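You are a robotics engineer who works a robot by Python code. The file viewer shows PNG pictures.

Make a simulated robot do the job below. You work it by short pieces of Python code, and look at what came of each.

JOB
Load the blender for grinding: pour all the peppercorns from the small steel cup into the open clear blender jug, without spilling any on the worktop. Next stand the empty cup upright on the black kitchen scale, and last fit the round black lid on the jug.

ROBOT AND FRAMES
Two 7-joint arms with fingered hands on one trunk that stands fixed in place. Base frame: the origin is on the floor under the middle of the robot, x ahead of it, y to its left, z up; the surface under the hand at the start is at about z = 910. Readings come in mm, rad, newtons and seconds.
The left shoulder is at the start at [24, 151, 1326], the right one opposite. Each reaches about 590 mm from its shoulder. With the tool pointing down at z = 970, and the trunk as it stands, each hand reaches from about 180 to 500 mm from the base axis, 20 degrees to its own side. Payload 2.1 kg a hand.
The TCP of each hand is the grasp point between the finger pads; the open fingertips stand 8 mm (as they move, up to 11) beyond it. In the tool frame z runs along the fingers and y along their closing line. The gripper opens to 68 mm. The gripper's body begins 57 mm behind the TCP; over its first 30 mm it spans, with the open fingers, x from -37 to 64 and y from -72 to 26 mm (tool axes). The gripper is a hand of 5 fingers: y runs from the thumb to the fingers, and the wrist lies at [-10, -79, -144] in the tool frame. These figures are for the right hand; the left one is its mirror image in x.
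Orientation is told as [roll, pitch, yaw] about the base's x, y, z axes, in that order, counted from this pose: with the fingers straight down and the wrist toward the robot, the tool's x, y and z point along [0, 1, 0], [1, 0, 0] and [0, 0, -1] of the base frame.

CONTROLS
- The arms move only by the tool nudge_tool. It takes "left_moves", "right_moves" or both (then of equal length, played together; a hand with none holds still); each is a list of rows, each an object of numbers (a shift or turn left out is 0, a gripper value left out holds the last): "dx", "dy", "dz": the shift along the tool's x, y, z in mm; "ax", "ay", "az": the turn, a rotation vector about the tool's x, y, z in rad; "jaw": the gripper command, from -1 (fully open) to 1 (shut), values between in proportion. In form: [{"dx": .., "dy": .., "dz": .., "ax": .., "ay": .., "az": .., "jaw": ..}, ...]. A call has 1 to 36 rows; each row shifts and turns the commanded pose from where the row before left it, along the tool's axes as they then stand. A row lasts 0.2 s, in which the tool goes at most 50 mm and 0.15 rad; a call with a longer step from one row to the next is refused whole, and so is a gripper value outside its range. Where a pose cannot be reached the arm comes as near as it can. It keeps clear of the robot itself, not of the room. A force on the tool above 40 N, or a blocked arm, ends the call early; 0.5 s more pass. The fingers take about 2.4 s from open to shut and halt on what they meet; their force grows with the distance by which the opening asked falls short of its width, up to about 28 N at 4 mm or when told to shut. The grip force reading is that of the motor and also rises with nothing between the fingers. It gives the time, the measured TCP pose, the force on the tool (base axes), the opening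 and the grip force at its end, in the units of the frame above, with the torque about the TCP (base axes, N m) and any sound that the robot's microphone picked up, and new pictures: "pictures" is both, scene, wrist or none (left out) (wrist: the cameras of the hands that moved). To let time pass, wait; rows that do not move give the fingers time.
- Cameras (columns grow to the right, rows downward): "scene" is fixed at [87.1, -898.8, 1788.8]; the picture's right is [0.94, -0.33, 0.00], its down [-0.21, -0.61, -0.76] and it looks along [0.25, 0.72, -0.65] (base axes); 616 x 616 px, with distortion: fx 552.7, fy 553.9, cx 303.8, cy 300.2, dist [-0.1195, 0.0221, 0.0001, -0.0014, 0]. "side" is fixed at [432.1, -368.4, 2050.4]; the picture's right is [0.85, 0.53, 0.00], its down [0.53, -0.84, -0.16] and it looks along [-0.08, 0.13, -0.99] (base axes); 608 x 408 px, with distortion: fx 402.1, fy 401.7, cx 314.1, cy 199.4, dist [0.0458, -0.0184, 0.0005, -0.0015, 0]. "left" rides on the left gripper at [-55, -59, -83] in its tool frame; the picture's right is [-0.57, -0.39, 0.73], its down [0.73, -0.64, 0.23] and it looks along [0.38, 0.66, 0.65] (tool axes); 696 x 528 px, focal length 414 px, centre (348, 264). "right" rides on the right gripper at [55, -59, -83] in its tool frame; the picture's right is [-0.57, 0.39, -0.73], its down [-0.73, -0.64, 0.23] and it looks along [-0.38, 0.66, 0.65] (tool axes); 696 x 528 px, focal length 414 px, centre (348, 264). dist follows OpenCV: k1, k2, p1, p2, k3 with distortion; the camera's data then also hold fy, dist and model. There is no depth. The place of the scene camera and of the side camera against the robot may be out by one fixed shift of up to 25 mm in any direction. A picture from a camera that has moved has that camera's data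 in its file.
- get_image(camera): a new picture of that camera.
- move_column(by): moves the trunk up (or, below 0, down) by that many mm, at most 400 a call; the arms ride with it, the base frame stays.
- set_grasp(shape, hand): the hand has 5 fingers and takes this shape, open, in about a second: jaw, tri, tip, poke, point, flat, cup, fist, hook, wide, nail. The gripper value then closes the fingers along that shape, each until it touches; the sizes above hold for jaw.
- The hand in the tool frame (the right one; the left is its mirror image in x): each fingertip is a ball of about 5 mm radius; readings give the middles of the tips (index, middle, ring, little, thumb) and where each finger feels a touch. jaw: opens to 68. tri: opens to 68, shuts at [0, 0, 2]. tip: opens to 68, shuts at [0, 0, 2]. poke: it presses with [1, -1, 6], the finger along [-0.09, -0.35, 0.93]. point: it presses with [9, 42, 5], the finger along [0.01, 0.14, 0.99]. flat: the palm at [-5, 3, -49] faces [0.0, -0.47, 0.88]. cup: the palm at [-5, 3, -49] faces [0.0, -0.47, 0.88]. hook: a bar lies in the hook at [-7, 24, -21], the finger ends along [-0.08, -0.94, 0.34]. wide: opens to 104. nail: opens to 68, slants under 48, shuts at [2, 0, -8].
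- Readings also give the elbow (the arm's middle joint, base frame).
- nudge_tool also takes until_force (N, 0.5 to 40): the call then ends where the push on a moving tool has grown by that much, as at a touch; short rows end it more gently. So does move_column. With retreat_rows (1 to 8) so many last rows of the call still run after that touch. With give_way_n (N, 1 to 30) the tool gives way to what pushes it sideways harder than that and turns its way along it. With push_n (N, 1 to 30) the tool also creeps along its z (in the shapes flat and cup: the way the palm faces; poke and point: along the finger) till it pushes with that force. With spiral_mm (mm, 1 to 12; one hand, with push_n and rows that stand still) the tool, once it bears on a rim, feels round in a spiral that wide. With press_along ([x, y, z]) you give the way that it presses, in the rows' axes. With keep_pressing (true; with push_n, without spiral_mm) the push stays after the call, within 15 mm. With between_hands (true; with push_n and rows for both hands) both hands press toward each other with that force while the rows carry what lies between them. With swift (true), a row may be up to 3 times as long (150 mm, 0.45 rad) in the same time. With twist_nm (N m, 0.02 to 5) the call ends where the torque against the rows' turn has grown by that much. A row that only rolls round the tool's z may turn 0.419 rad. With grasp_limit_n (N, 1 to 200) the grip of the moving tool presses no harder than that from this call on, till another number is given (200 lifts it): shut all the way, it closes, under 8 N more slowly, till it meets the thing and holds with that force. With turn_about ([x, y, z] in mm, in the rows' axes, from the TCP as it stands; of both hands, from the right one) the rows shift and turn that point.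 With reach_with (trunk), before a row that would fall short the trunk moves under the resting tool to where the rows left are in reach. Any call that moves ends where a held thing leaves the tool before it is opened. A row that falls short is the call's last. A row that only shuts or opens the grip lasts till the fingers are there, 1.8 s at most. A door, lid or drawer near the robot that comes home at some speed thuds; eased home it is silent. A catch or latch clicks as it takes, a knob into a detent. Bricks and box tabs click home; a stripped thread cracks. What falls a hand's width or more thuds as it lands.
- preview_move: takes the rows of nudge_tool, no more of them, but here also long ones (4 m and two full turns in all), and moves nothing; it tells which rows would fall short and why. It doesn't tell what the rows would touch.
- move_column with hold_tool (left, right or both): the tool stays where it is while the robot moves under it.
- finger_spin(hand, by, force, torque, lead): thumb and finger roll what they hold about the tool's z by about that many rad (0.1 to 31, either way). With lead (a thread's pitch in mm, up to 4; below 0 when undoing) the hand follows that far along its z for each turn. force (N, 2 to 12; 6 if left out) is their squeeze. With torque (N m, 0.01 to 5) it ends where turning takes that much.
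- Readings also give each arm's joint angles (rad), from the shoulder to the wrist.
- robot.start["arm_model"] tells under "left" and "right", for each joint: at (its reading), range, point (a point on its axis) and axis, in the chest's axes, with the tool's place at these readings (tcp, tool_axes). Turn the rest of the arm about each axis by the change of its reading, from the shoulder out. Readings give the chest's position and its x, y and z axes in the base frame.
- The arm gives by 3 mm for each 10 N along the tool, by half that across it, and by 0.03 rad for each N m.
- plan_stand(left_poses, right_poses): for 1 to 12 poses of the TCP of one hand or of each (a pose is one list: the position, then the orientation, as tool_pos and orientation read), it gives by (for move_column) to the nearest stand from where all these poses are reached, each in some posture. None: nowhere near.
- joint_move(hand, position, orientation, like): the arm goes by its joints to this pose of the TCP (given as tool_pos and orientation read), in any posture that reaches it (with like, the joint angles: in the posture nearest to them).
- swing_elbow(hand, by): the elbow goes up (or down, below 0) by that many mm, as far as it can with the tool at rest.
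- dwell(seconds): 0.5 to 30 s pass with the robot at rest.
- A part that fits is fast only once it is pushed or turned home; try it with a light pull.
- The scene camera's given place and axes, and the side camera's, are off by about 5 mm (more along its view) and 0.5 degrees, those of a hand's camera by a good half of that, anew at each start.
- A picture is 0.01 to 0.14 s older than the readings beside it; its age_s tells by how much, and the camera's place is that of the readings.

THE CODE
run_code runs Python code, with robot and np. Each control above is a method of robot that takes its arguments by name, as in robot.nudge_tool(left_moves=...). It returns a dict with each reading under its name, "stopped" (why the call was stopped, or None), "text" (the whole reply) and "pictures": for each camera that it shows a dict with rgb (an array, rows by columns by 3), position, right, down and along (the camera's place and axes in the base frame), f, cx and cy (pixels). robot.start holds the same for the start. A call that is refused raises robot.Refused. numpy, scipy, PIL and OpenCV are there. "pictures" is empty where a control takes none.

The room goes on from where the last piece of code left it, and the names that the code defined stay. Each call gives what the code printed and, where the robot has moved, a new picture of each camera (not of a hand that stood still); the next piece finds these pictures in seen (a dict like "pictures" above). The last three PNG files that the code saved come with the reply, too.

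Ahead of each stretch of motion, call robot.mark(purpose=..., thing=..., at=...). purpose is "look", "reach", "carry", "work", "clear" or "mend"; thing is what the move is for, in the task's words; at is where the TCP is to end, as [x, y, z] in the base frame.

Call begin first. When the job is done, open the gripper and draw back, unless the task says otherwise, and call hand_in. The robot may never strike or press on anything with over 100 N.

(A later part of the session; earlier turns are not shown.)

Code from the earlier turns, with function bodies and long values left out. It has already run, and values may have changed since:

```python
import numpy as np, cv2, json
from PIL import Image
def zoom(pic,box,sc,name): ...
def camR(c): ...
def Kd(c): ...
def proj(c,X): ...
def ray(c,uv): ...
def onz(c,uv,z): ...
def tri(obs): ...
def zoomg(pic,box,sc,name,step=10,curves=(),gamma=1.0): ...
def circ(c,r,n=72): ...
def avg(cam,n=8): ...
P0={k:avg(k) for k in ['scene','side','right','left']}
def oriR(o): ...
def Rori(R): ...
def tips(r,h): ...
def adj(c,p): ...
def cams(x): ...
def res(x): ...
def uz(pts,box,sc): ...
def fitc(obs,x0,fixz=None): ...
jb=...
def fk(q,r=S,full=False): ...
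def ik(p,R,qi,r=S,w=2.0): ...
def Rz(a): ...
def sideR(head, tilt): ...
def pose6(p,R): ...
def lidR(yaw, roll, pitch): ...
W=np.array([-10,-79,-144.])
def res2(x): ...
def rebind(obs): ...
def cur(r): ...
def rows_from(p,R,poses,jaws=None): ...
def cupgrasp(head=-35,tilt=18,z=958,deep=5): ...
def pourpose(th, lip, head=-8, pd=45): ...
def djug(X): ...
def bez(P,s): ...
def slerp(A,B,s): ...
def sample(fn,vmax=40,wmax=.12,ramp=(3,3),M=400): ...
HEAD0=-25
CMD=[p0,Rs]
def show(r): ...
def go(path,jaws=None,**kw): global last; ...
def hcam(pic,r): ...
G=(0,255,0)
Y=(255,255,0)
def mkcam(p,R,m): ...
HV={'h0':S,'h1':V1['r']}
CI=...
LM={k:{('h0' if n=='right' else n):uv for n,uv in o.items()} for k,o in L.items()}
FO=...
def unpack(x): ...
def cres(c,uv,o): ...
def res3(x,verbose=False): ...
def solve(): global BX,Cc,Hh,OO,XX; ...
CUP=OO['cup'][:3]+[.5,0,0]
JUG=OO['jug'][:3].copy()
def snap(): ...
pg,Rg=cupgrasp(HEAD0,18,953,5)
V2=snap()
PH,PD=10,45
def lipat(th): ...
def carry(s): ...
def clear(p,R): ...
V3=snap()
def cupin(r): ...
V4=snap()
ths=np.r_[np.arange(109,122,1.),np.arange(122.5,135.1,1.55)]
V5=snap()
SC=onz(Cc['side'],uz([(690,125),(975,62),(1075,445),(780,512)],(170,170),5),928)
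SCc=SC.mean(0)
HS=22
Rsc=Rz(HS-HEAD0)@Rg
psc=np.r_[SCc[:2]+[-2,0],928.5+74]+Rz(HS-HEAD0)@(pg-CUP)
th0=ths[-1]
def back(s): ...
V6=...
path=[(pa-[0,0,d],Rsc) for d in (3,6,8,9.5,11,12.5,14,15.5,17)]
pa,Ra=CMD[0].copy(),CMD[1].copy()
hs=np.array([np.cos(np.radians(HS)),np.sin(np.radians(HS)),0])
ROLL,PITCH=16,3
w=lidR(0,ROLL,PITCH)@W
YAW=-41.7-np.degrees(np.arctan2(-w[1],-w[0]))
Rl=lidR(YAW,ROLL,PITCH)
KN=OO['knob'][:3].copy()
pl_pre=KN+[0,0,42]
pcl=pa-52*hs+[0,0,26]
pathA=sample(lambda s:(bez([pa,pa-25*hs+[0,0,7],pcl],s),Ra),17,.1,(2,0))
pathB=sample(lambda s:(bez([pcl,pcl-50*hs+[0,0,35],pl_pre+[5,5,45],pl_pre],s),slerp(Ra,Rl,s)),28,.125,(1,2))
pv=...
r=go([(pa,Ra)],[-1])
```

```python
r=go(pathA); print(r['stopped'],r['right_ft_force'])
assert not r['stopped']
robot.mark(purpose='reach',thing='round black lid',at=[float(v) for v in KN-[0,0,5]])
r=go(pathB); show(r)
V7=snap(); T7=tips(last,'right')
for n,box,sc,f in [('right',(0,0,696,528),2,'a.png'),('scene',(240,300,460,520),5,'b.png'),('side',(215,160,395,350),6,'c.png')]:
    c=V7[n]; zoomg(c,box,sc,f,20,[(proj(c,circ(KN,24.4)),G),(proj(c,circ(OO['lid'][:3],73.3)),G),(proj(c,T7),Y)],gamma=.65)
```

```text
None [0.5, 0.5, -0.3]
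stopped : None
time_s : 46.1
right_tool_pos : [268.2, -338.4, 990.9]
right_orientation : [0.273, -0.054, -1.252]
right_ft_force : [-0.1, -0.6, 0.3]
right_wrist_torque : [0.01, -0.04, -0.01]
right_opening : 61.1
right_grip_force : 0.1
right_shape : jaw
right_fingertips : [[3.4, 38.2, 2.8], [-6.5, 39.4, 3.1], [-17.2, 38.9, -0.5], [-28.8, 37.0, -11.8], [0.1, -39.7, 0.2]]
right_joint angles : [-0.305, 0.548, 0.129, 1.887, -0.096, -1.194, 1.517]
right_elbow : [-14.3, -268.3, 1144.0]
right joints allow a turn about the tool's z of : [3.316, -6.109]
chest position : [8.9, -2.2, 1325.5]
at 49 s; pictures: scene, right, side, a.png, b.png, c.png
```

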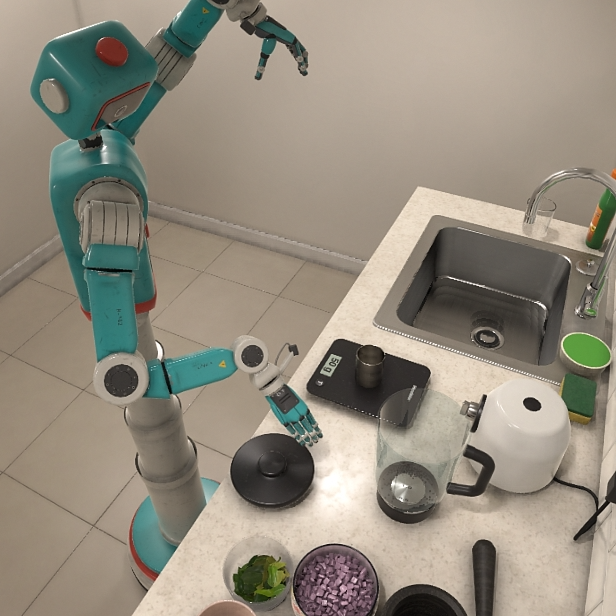

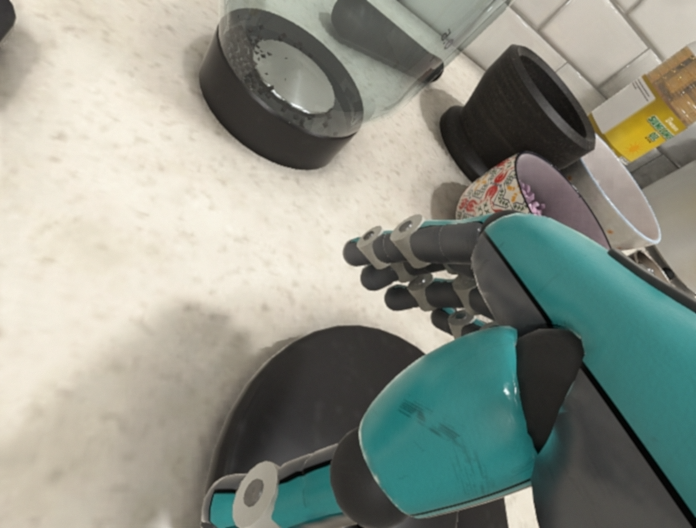

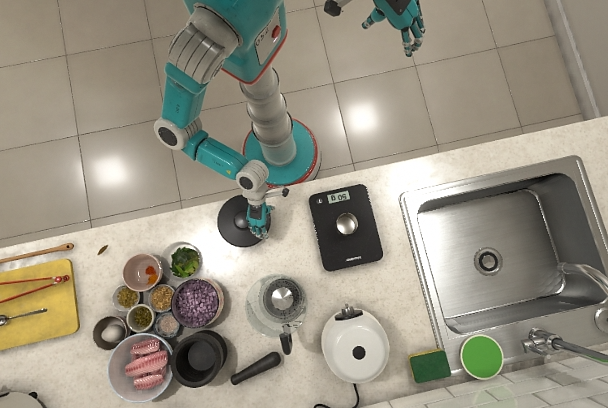

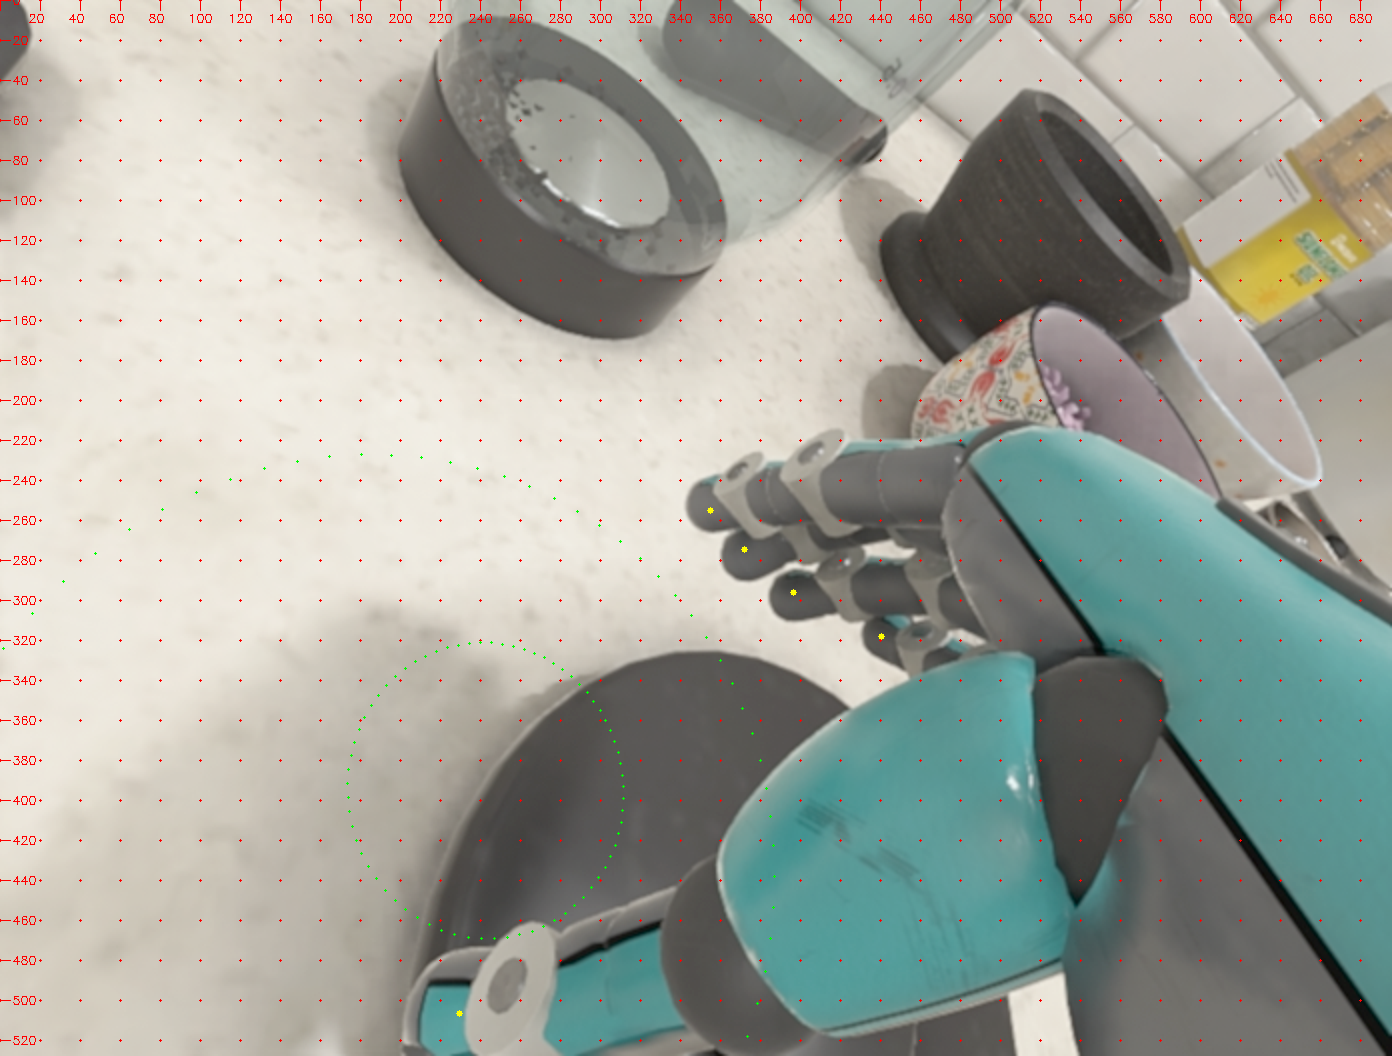

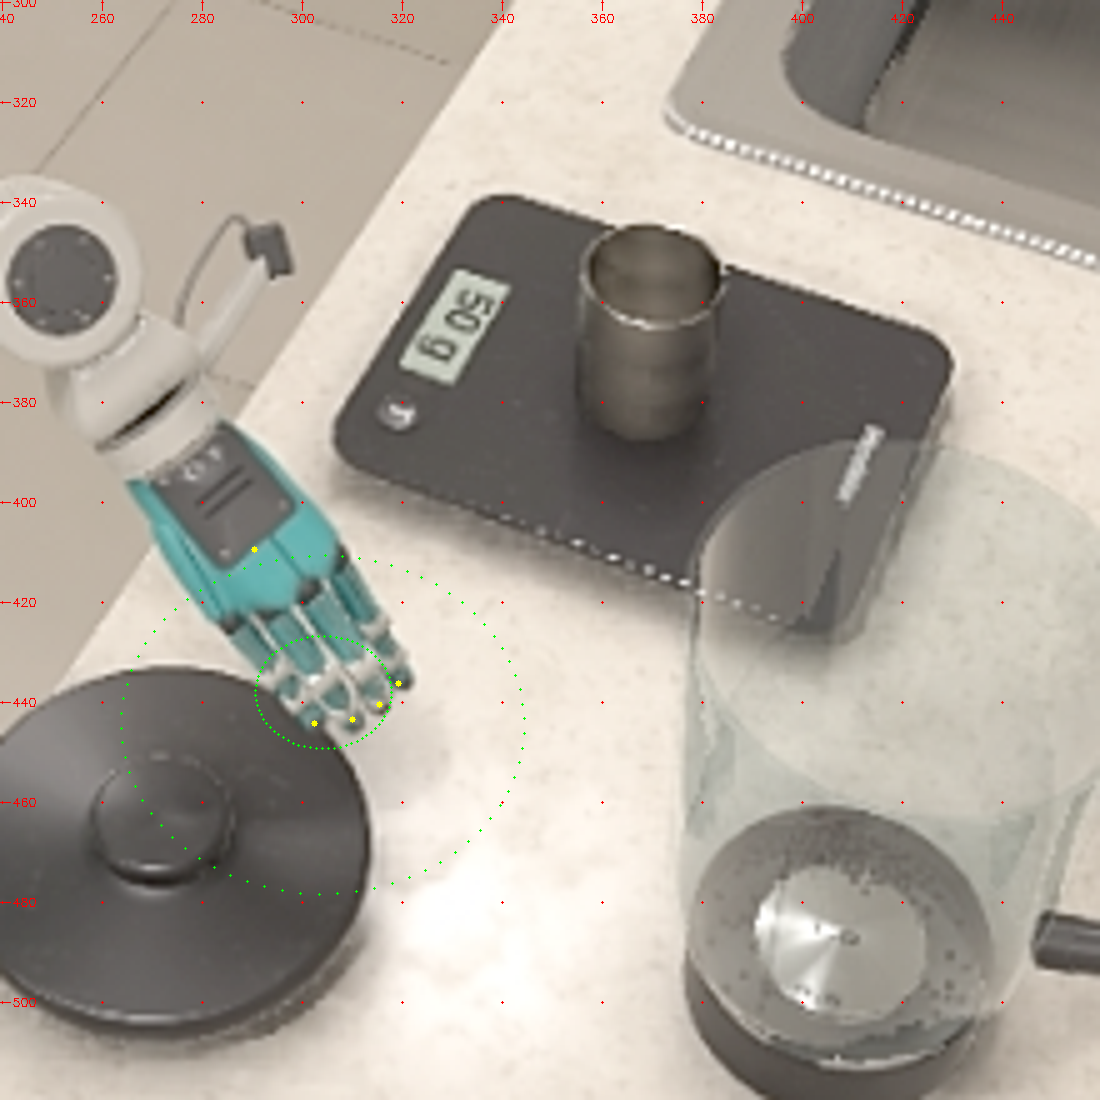

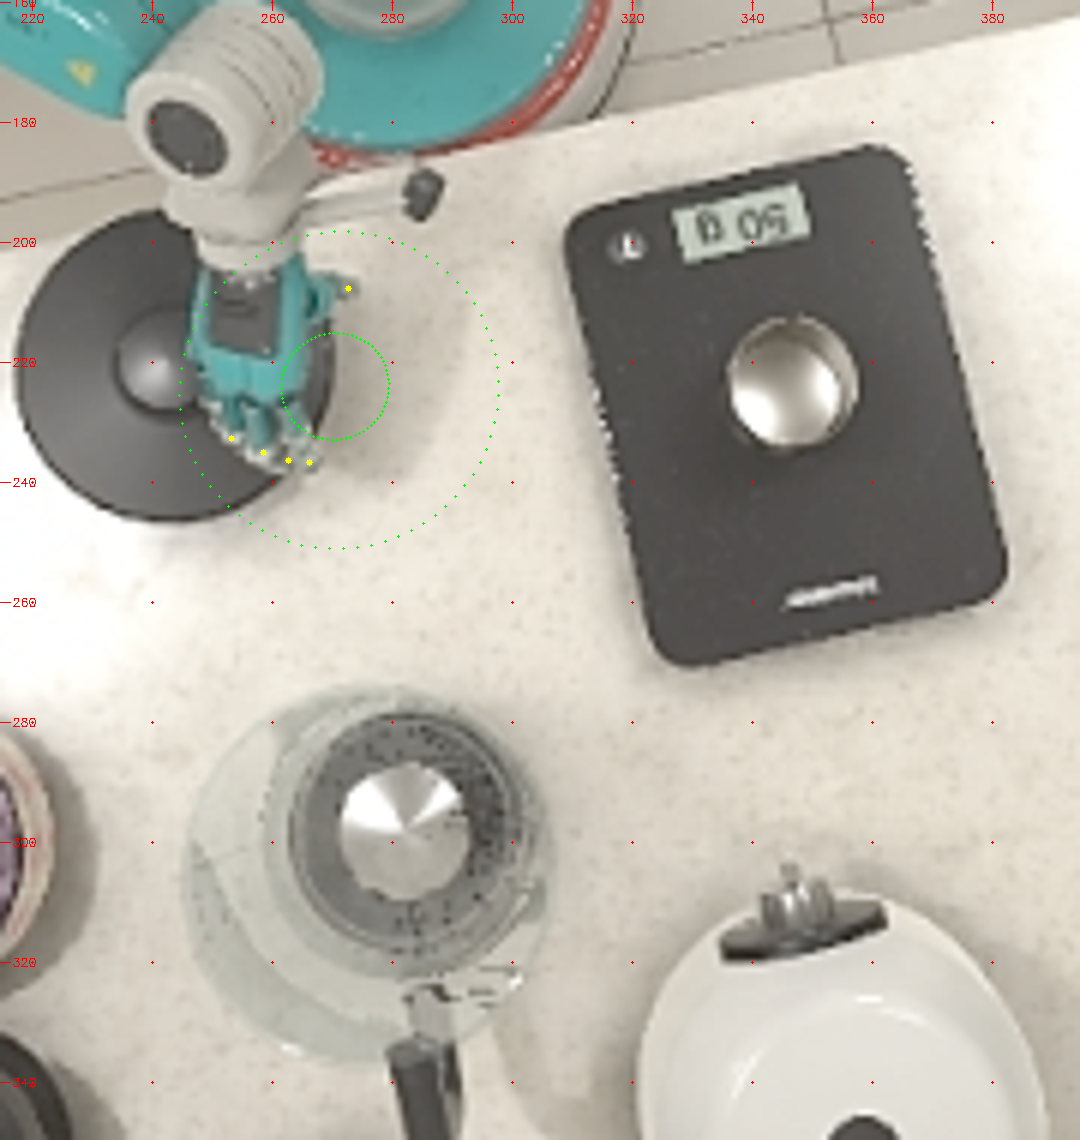

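```python
print(last['text'])
V8=snap()
print([np.abs(V8[n]['rgb'].astype(int)-V7[n]['rgb']).max() for n in ('scene','side','right')])
zoomg(V8['scene'],(220,420,330,520),10,'a.png',10,gamma=.6)
zoomg(V8['side'],(205,180,285,260),12,'b.png',10,gamma=.7)
d=np.abs(V8['scene']['rgb'].astype(int)-P0['scene']['rgb']).max(2); d2=np.abs(V8['side']['rgb'].astype(int)-P0['side']['rgb']).max(2)
im=np.zeros((616,616+608),np.uint8); im[:,:616]=np.clip(d*3,0,255); im[:408,616:]=np.clip(d2*3,0,255); Image.fromarray(im).save('c.png')
```

```text
time_s: 46.1
left_tool_pos: [337.0, -22.9, 1483.2]
left_orientation: [0.002, 0.002, 0.0]
left_ft_force: [-0.4, 0.0, -0.4]
left_wrist_torque: [0.0, 0.01, 0.02]
left_opening: 67.6
left_grip_force: 0.1
left_shape: jaw
left_fingertips: [[-3.9, 37.4, 1.5], [6.5, 39.1, 2.6], [18.1, 38.9, 0.1], [27.9, 36.8, -11.5], [-0.3, -39.2, 0.9]]
left_joint angles: [2.416, -0.086, -1.302, 0.688, -1.655, 1.869, -2.356]
left_elbow: [166.2, 108.0, 1489.1]
right_tool_pos: [268.2, -338.4, 990.9]
right_orientation: [0.273, -0.054, -1.252]
right_ft_force: [-0.1, -0.6, 0.3]
right_wrist_torque: [0.01, -0.04, -0.01]
right_opening: 61.1
right_grip_force: 0.1
right_shape: jaw
right_fingertips: [[3.4, 38.2, 2.8], [-6.5, 39.4, 3.1], [-17.2, 38.9, -0.5], [-28.8, 37.0, -11.8], [0.1, -39.7, 0.2]]
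right_joint angles: [-0.305, 0.548, 0.129, 1.887, -0.096, -1.194, 1.517]
right_elbow: [-14.3, -268.3, 1144.0]
right joints allow a turn about the tool's z of: [3.316, -6.109]
trunk travel left (down, up): [-565.0, 339.0]
chest position: [8.9, -2.2, 1325.5]
chest axes: [[0.9998, 0.0, -0.0219], [0.0, 1.0, 0.0018], [0.0219, -0.0018, 0.9998]]
[np.int64(33), np.int64(9), np.int64(13)]
at 53 s; pictures: a.png, b.png, c.png
```

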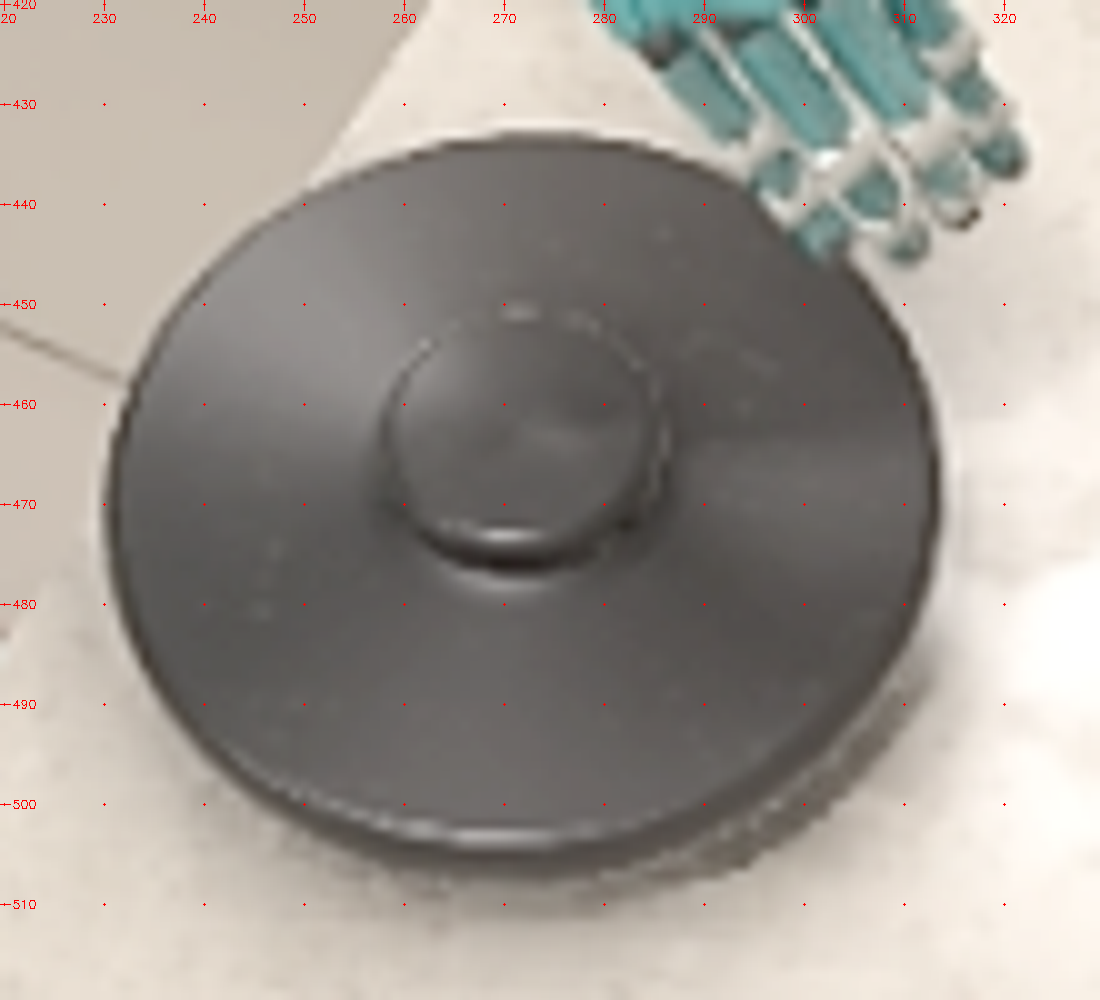

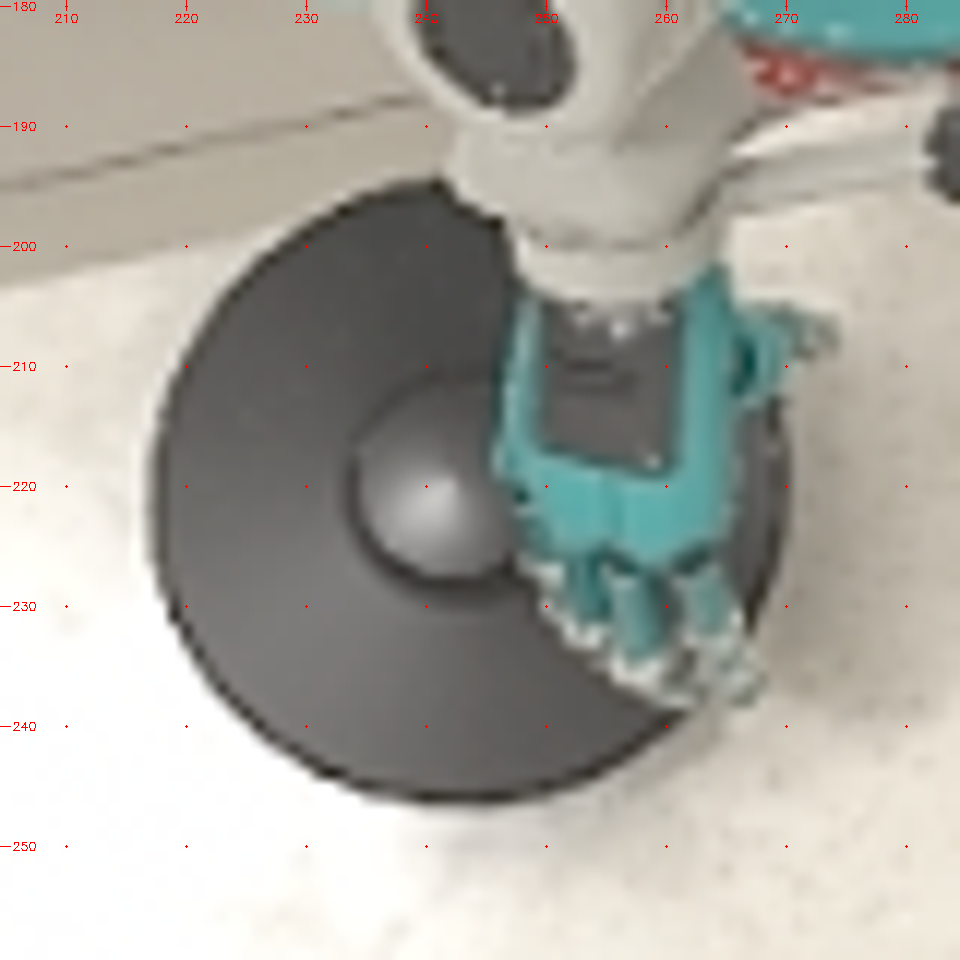

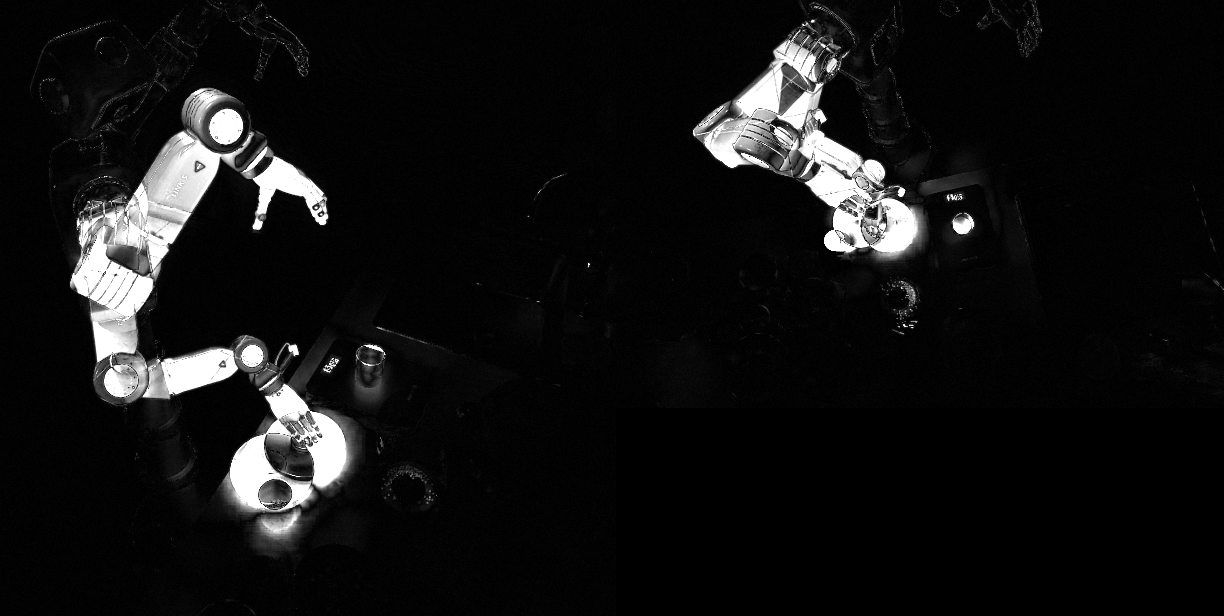

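```python
from scipy.ndimage import map_coordinates, gaussian_filter, gaussian_filter1d
def edges(c,o,rng=4,n=120,thr=8,pol=1,sig=.7):
    g=gaussian_filter(c['rgb'].astype(float).mean(2),sig)
    X=circ(o[:3],o[3],n); a=proj(c,X); t=np.roll(a,-1,0)-np.roll(a,1,0); t/=np.linalg.norm(t,axis=1)[:,None]
    nn=np.c_[t[:,1],-t[:,0]]; nn*=np.sign(((proj(c,circ(o[:3],o[3]+1,n))-a)*nn).sum(1))[:,None]
    out=[]; s=np.arange(-rng,rng+.01,.1)
    for x,p,m,tt in zip(X,a,nn,t):
        if (x-c['position'])@np.array(c['along'])<20: continue
        q=p+s[:,None]*m
        if q.min()<2 or q[:,0].max()>g.shape[1]-3 or q[:,1].max()>g.shape[0]-3: continue
        v=np.mean([map_coordinates(g,(q+k*tt)[:,::-1].T,order=1) for k in (-1,0,1)],0); dv=pol*gaussian_filter1d(v,5,order=1,mode='nearest')*10; i=dv.argmax()
        if dv[i]>thr and 6<i<len(s)-7: out.append(q[i])
    return np.array(out)
a_=((220,420),10); b_=((205,180),12)
lid2=[(V8['scene'],uz([(103,510),(530,130),(945,495),(240,240),(880,305)],*a_)),(V8['side'],uz([(146,500),(470,806),(792,470),(240,268),(245,725),(410,178)],*b_)),(V8['right'],uz([(700,651),(600,673),(510,742),(445,845),(420,930),(830,694)],(0,0),2))]
o,e=fitc(lid2,[200,-370,930,73]); print(o,e)
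kn2=[(V8['scene'],uz([(382,425),(525,308),(662,420),(512,548)],*a_)),(V8['side'],uz([(347,485),(455,590),(455,372)],*b_))]
print(fitc(kn2,[200,-370,947,24]))
E={}
E['l8']=edges(V8['right'],o,8,thr=15)
E['ls']=edges(V8['scene'],o,3,thr=15); E['ld']=edges(V8['side'],o,3,thr=15)
J=np.r_[JUG,68]
E['j3']=edges(V3['right'],J,7,thr=2.5,sig=1); E['j4']=edges(V4['right'],J-[0,0,1.5,0],7,thr=2.5,sig=1); E['j5']=edges(V5['right'],J-[0,0,1.5,0],7,thr=2.5,sig=1)
E['js']=edges(V8['scene'],J,2.5,thr=3); E['jd']=edges(V8['side'],J,2.5,thr=3)
JB=np.array([403.5,-487.5,905,51.5]); E['b8']=edges(V8['right'],JB,7,thr=20); E['bs']=edges(V8['scene'],JB,3,thr=20); E['b6']=edges(V6['right'],JB,8,thr=20)
Rr=(255,0,0)
ims=[zoomg(V['right'],(0,0,696,528),1,None,0,[(E[k],Rr) for k in ks]) for V,ks in [(V3,['j3']),(V4,['j4']),(V5,['j5']),(V8,['l8','b8'])]]
Image.fromarray(np.vstack([np.hstack(ims[:2]),np.hstack(ims[2:])])).save('a.png')
zoomg(V8['scene'],(220,370,490,540),5,'b.png',20,[(E[k],Rr) for k in ('ls','js','bs')])
zoomg(V8['side'],(205,180,325,350),6,'c.png',20,[(E[k],Rr) for k in ('ld','jd')])
print(E['b6'])
```

```text
[ 198.553 -368.688  929.48    74.264] [-0.7  0.9 -0.1 -0.5 -1.3  0.4 -0.6 -0.5  0.5  0.2 -0.5 -0.4 -0.2  0.4  1.   0.6  0.7]
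(array([ 198.787, -369.8  ,  949.001,   24.412]), array([-0.2, -0.3, -0.1, -0.3,  0.1,  0.4,  0.5]))
[[639.003 177.41 ]
 [640.873 178.987]
 [643.162 180.421]
 [645.619 182.006]
 [648.333 183.669]
 [651.319 185.408]
 [654.677 187.036]
 [658.354 188.628]
 [662.311 190.267]
 [666.586 191.853]
 [671.203 193.279]
 [676.093 194.727]
 [681.254 196.19 ]
 [686.749 197.368]
 [692.494 198.544]]
at 53 s; pictures: a.png, b.png, c.png
```

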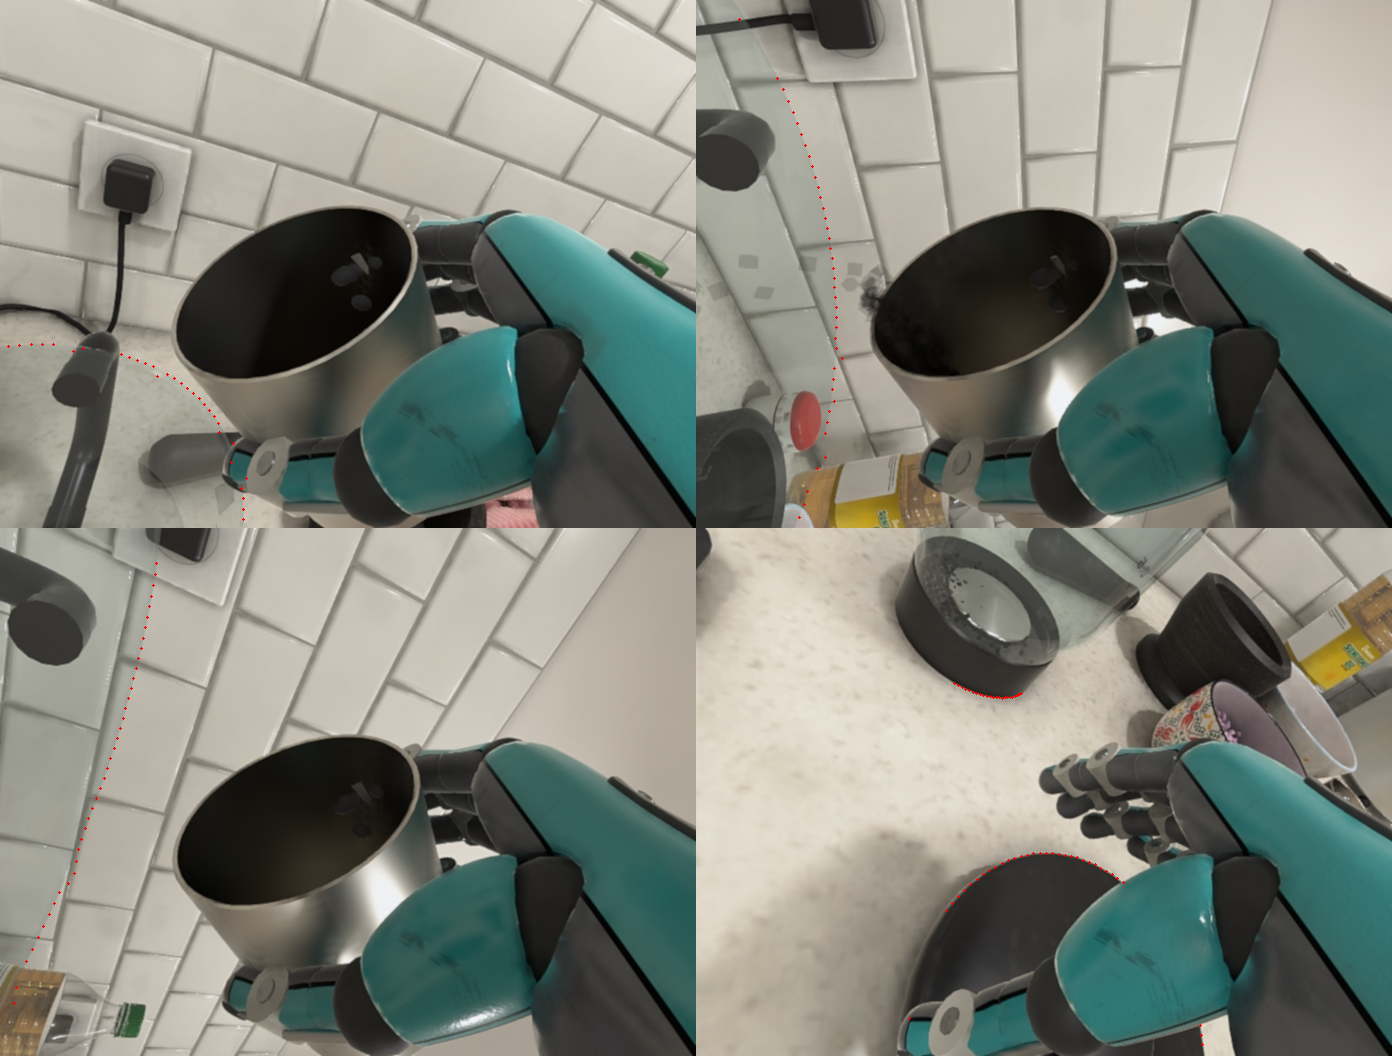

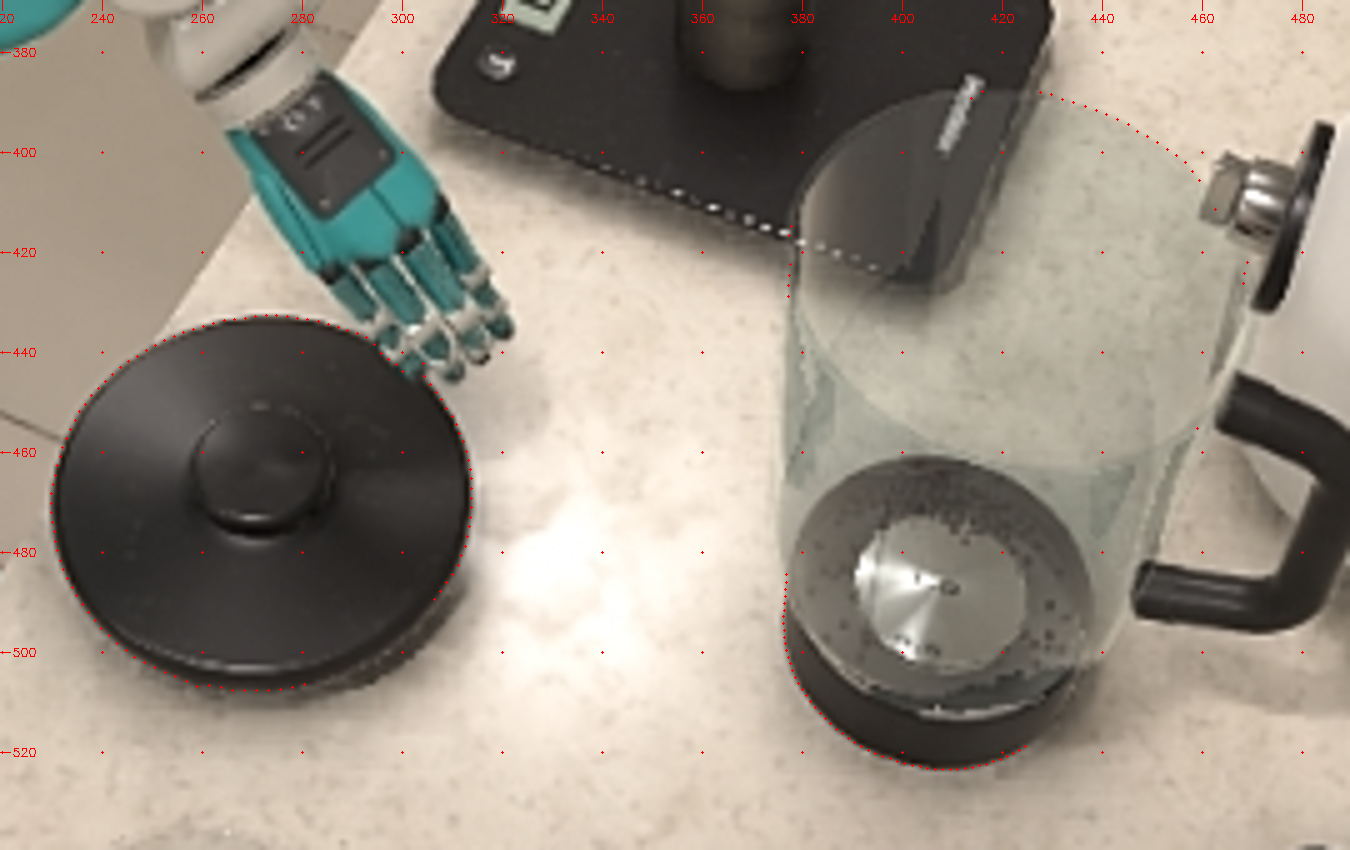

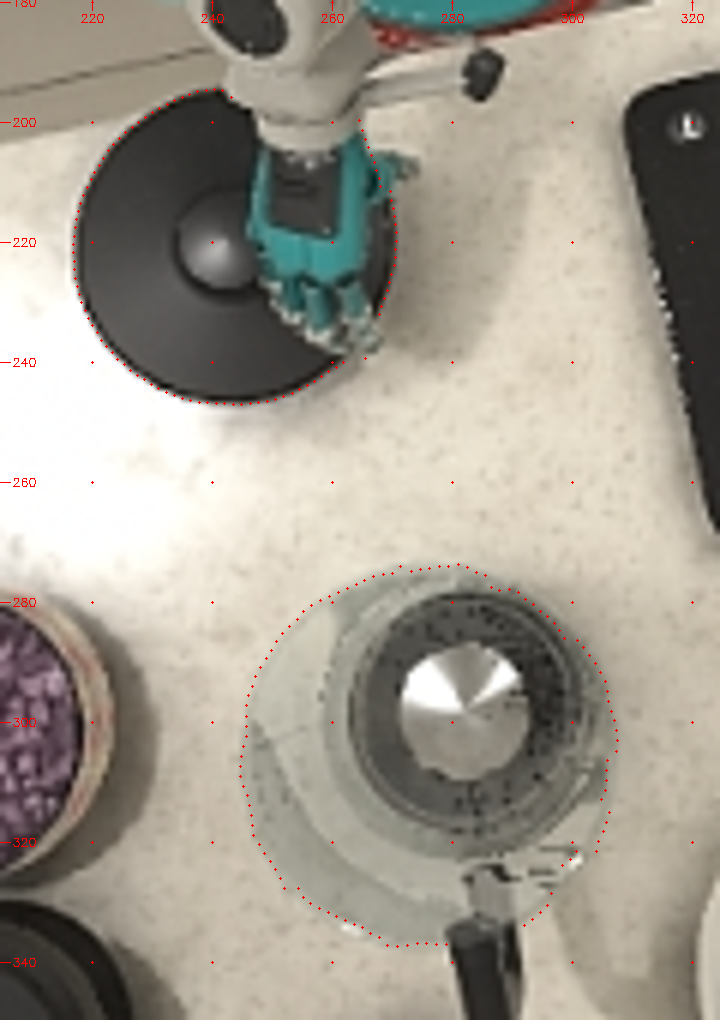

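```python
HV.update({'h2':V2['r'],'h3':V3['r'],'h4':V4['r'],'h5':V5['r'],'h6':V6['r'],'h8':V8['r']})
z2=((0,0),2)
sub=lambda a,n: a[np.linspace(0,len(a)-1,n).round().astype(int)]
j3=E['j3']; j3=j3[((j3[:,0]<60)|((j3[:,0]>175)&(j3[:,1]<430))|(j3[:,1]>500))]
j4=E['j4']; j4=j4[(j4[:,1]>85)&(j4[:,1]<350)]; j5=E['j5']; j5=j5[(j5[:,1]<420)]
CI['jug'][1].update({'h3':sub(j3,9),'h4':sub(j4,6),'h5':sub(j5,6),'side':sub(E['jd'],14)})
CI['onion'][1]['h2']=uz([(86,262),(160,178),(300,100),(440,55),(550,39),(593,65),(520,140),(370,222),(230,272),(130,286)],(120,60),2.5)
CI['jbot']=[[403,-487,905,52],{'scene':sub(E['bs'][E['bs'][:,1]>505],6),'h6':sub(E['b6'],4),'h8':uz([(399,155),(420,215),(470,275),(540,321),(610,340)],*z2),'h0':uz([(618,370),(640,290),(650,455)],(0,280),4)}]
CI['jtop']=[[403,-487,940,52],{'scene':jb[0][1],'side':jb[1][1],'h8':uz([(490,16),(570,38),(650,96),(710,175),(727,230)],*z2)}]
CI['lid2']=[list(o),{'scene':lid2[0][1],'side':lid2[1][1],'h8':lid2[2][1]}]
CI['knob2']=[[199,-369,948,24.4],{'scene':kn2[0][1],'side':kn2[1][1]}]
CI['lid'][1]['scene']=CI['lid'][1]['scene'][:5]
LM['green']['h6']=tuple(uz((312,333),*z2)); LM['sponge']['h6']=tuple(uz((512,267),*z2))
FO+= [('h8',0,'scene',uz((1000,150),*a_),.6),('h8',2,'scene',uz((905,238),*a_),.6),('h8',4,'side',uz((815,335),*b_),.6)]
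solve()
```

```text
{'sh': 0.59, 'c0': 0.35, 'c1': 0.46, 'c2': 1.21, 'c3': 0.48, 'hp': 0.44, 'drain': 0.37, 'green': 0.23, 'dot': 0.32, 'sponge': 0.5, 'logo': 0.44, 'corner': 0.05, 'cone': 1.07, 'FL': 0.58, 'FO': 0.52, 'cupscene': 0.42, 'cupside': 0.15, 'cuph1': 1.17, 'onionscene': 0.37, 'onionside': 0.33, 'onionh1': 0.43, 'onionh2': 1.19, 'lidscene': 0.47, 'lidside': 0.35, 'lidh0': 1.56, 'knobscene': 0.16, 'knobside': 0.81, 'knobh0': 0.52, 'jugscene': 0.78, 'jugside': 1.31, 'jugh0': 1.02, 'jugh3': 0.21, 'jugh4': 0.19, 'jugh5': 1.04, 'jbotscene': 0.17, 'jboth6': 0.23, 'jboth8': 0.4, 'jboth0': 0.3, 'jtopscene': 0.94, 'jtopside': 0.67, 'jtoph8': 0.38, 'lid2scene': 0.76, 'lid2side': 0.32, 'lid2h8': 0.88, 'knob2scene': 0.12, 'knob2side': 0.27}
[-10.776   6.009  -8.916]
[[-0.939  0.22  -1.007 -0.005  0.001 -0.   ]
 [ 0.292  0.177  0.435 -0.004 -0.005  0.002]
 [-1.02   4.859  0.893 -0.004  0.007 -0.   ]
 [ 0.328  1.439  0.218  0.003 -0.001  0.002]
 [ 0.377  0.311 -0.505  0.001 -0.002 -0.002]
 [-1.221 -0.229 -0.481  0.     0.     0.001]
 [-0.058  0.005  0.198  0.004  0.001 -0.   ]
 [-0.272 -0.116 -0.423 -0.     0.001  0.   ]
 [ 0.063 -0.239  0.829 -0.    -0.    -0.   ]
 [-0.209 -0.138  0.859 -0.001  0.001  0.   ]
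 [-0.235  0.177  0.172 -0.     0.     0.001]
 [ 0.252  0.235 -0.165  0.001 -0.     0.003]]
{'drain': array([892.496, -61.287, 734.9  ]), 'green': array([ 919.762, -331.289,  940.418]), 'dot': array([ 622.243, -480.994, 1059.633]), 'sponge': array([ 819.313, -425.476,  940.253]), 'logo': array([ 509.817, -296.167,  926.999]), 'corner': array([945.33 , 484.35 , 899.288]), 'cone': array([ 404.029, -488.363,  938.948])}
{'cup': array([ 181.864, -447.319,  979.858,   27.371]), 'onion': array([ 221.827, -612.071,  975.967,   61.125]), 'lid': array([ 268.844, -338.822,  930.703,   73.229]), 'knob': array([ 268.827, -339.345,  946.023,   24.471]), 'jug': array([ 402.581, -488.188, 1117.462,   67.489]), 'jbot': array([ 403.142, -488.317,  908.679,   50.927]), 'jtop': array([ 403.414, -488.035,  938.316,   51.494]), 'lid2': array([ 198.588, -368.793,  928.133,   74.402]), 'knob2': array([ 198.634, -369.98 ,  947.684,   24.337])}
at 53 s; pictures: none, as the robot has not moved
```

```python
JUG=np.array([403,-488.2,1117.5]); KN=np.array([198.6,-369.3,947.])
xh=np.array([-np.sin(np.radians(YAW)),np.cos(np.radians(YAW)),0])
pa=CMD[0].copy(); p1=KN+2*xh+[0,0,19]
path=sample(lambda s:(bez([pa,p1+[3,1,24],p1],s),Rl),24,.12,(2,2))
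robot.mark(purpose='reach',thing='round black lid',at=[float(v) for v in KN+2*xh-[0,0,4]])
r=go(path,[-1]*len(path)); show(r)
V9=snap(); T9=tips(last,'right')
for n,box,sc,f in [('right',(0,100,560,528),2.5,'a.png'),('scene',(210,390,330,520),9,'b.png'),('side',(200,175,285,260),11,'c.png')]:
    c=V9[n]; zoomg(c,box,sc,f,20,[(proj(c,circ(KN,24.4)),G),(proj(c,circ(np.r_[KN[:2],929],74)),G),(proj(c,T9),Y)],gamma=.55)
```

```text
stopped : None
time_s : 54.7
right_tool_pos : [198.4, -367.6, 968.9]
right_orientation : [0.274, -0.054, -1.252]
right_ft_force : [-0.7, -0.1, -0.1]
right_wrist_torque : [0.01, -0.01, 0.04]
right_opening : 61.1
right_grip_force : 0.1
right_shape : jaw
right_fingertips : [[3.4, 38.2, 2.8], [-6.5, 39.4, 3.1], [-17.2, 38.9, -0.5], [-28.8, 37.0, -11.8], [0.1, -39.7, 0.2]]
right_joint angles : [-0.623, 0.517, 0.311, 1.894, -0.068, -0.927, 1.532]
right_elbow : [-69.5, -266.8, 1161.8]
right joints allow a turn about the tool's z of : [3.665, -5.76]
chest position : [8.4, -2.3, 1325.5]
at 57 s; pictures: scene, right, side, a.png, b.png, c.png
```

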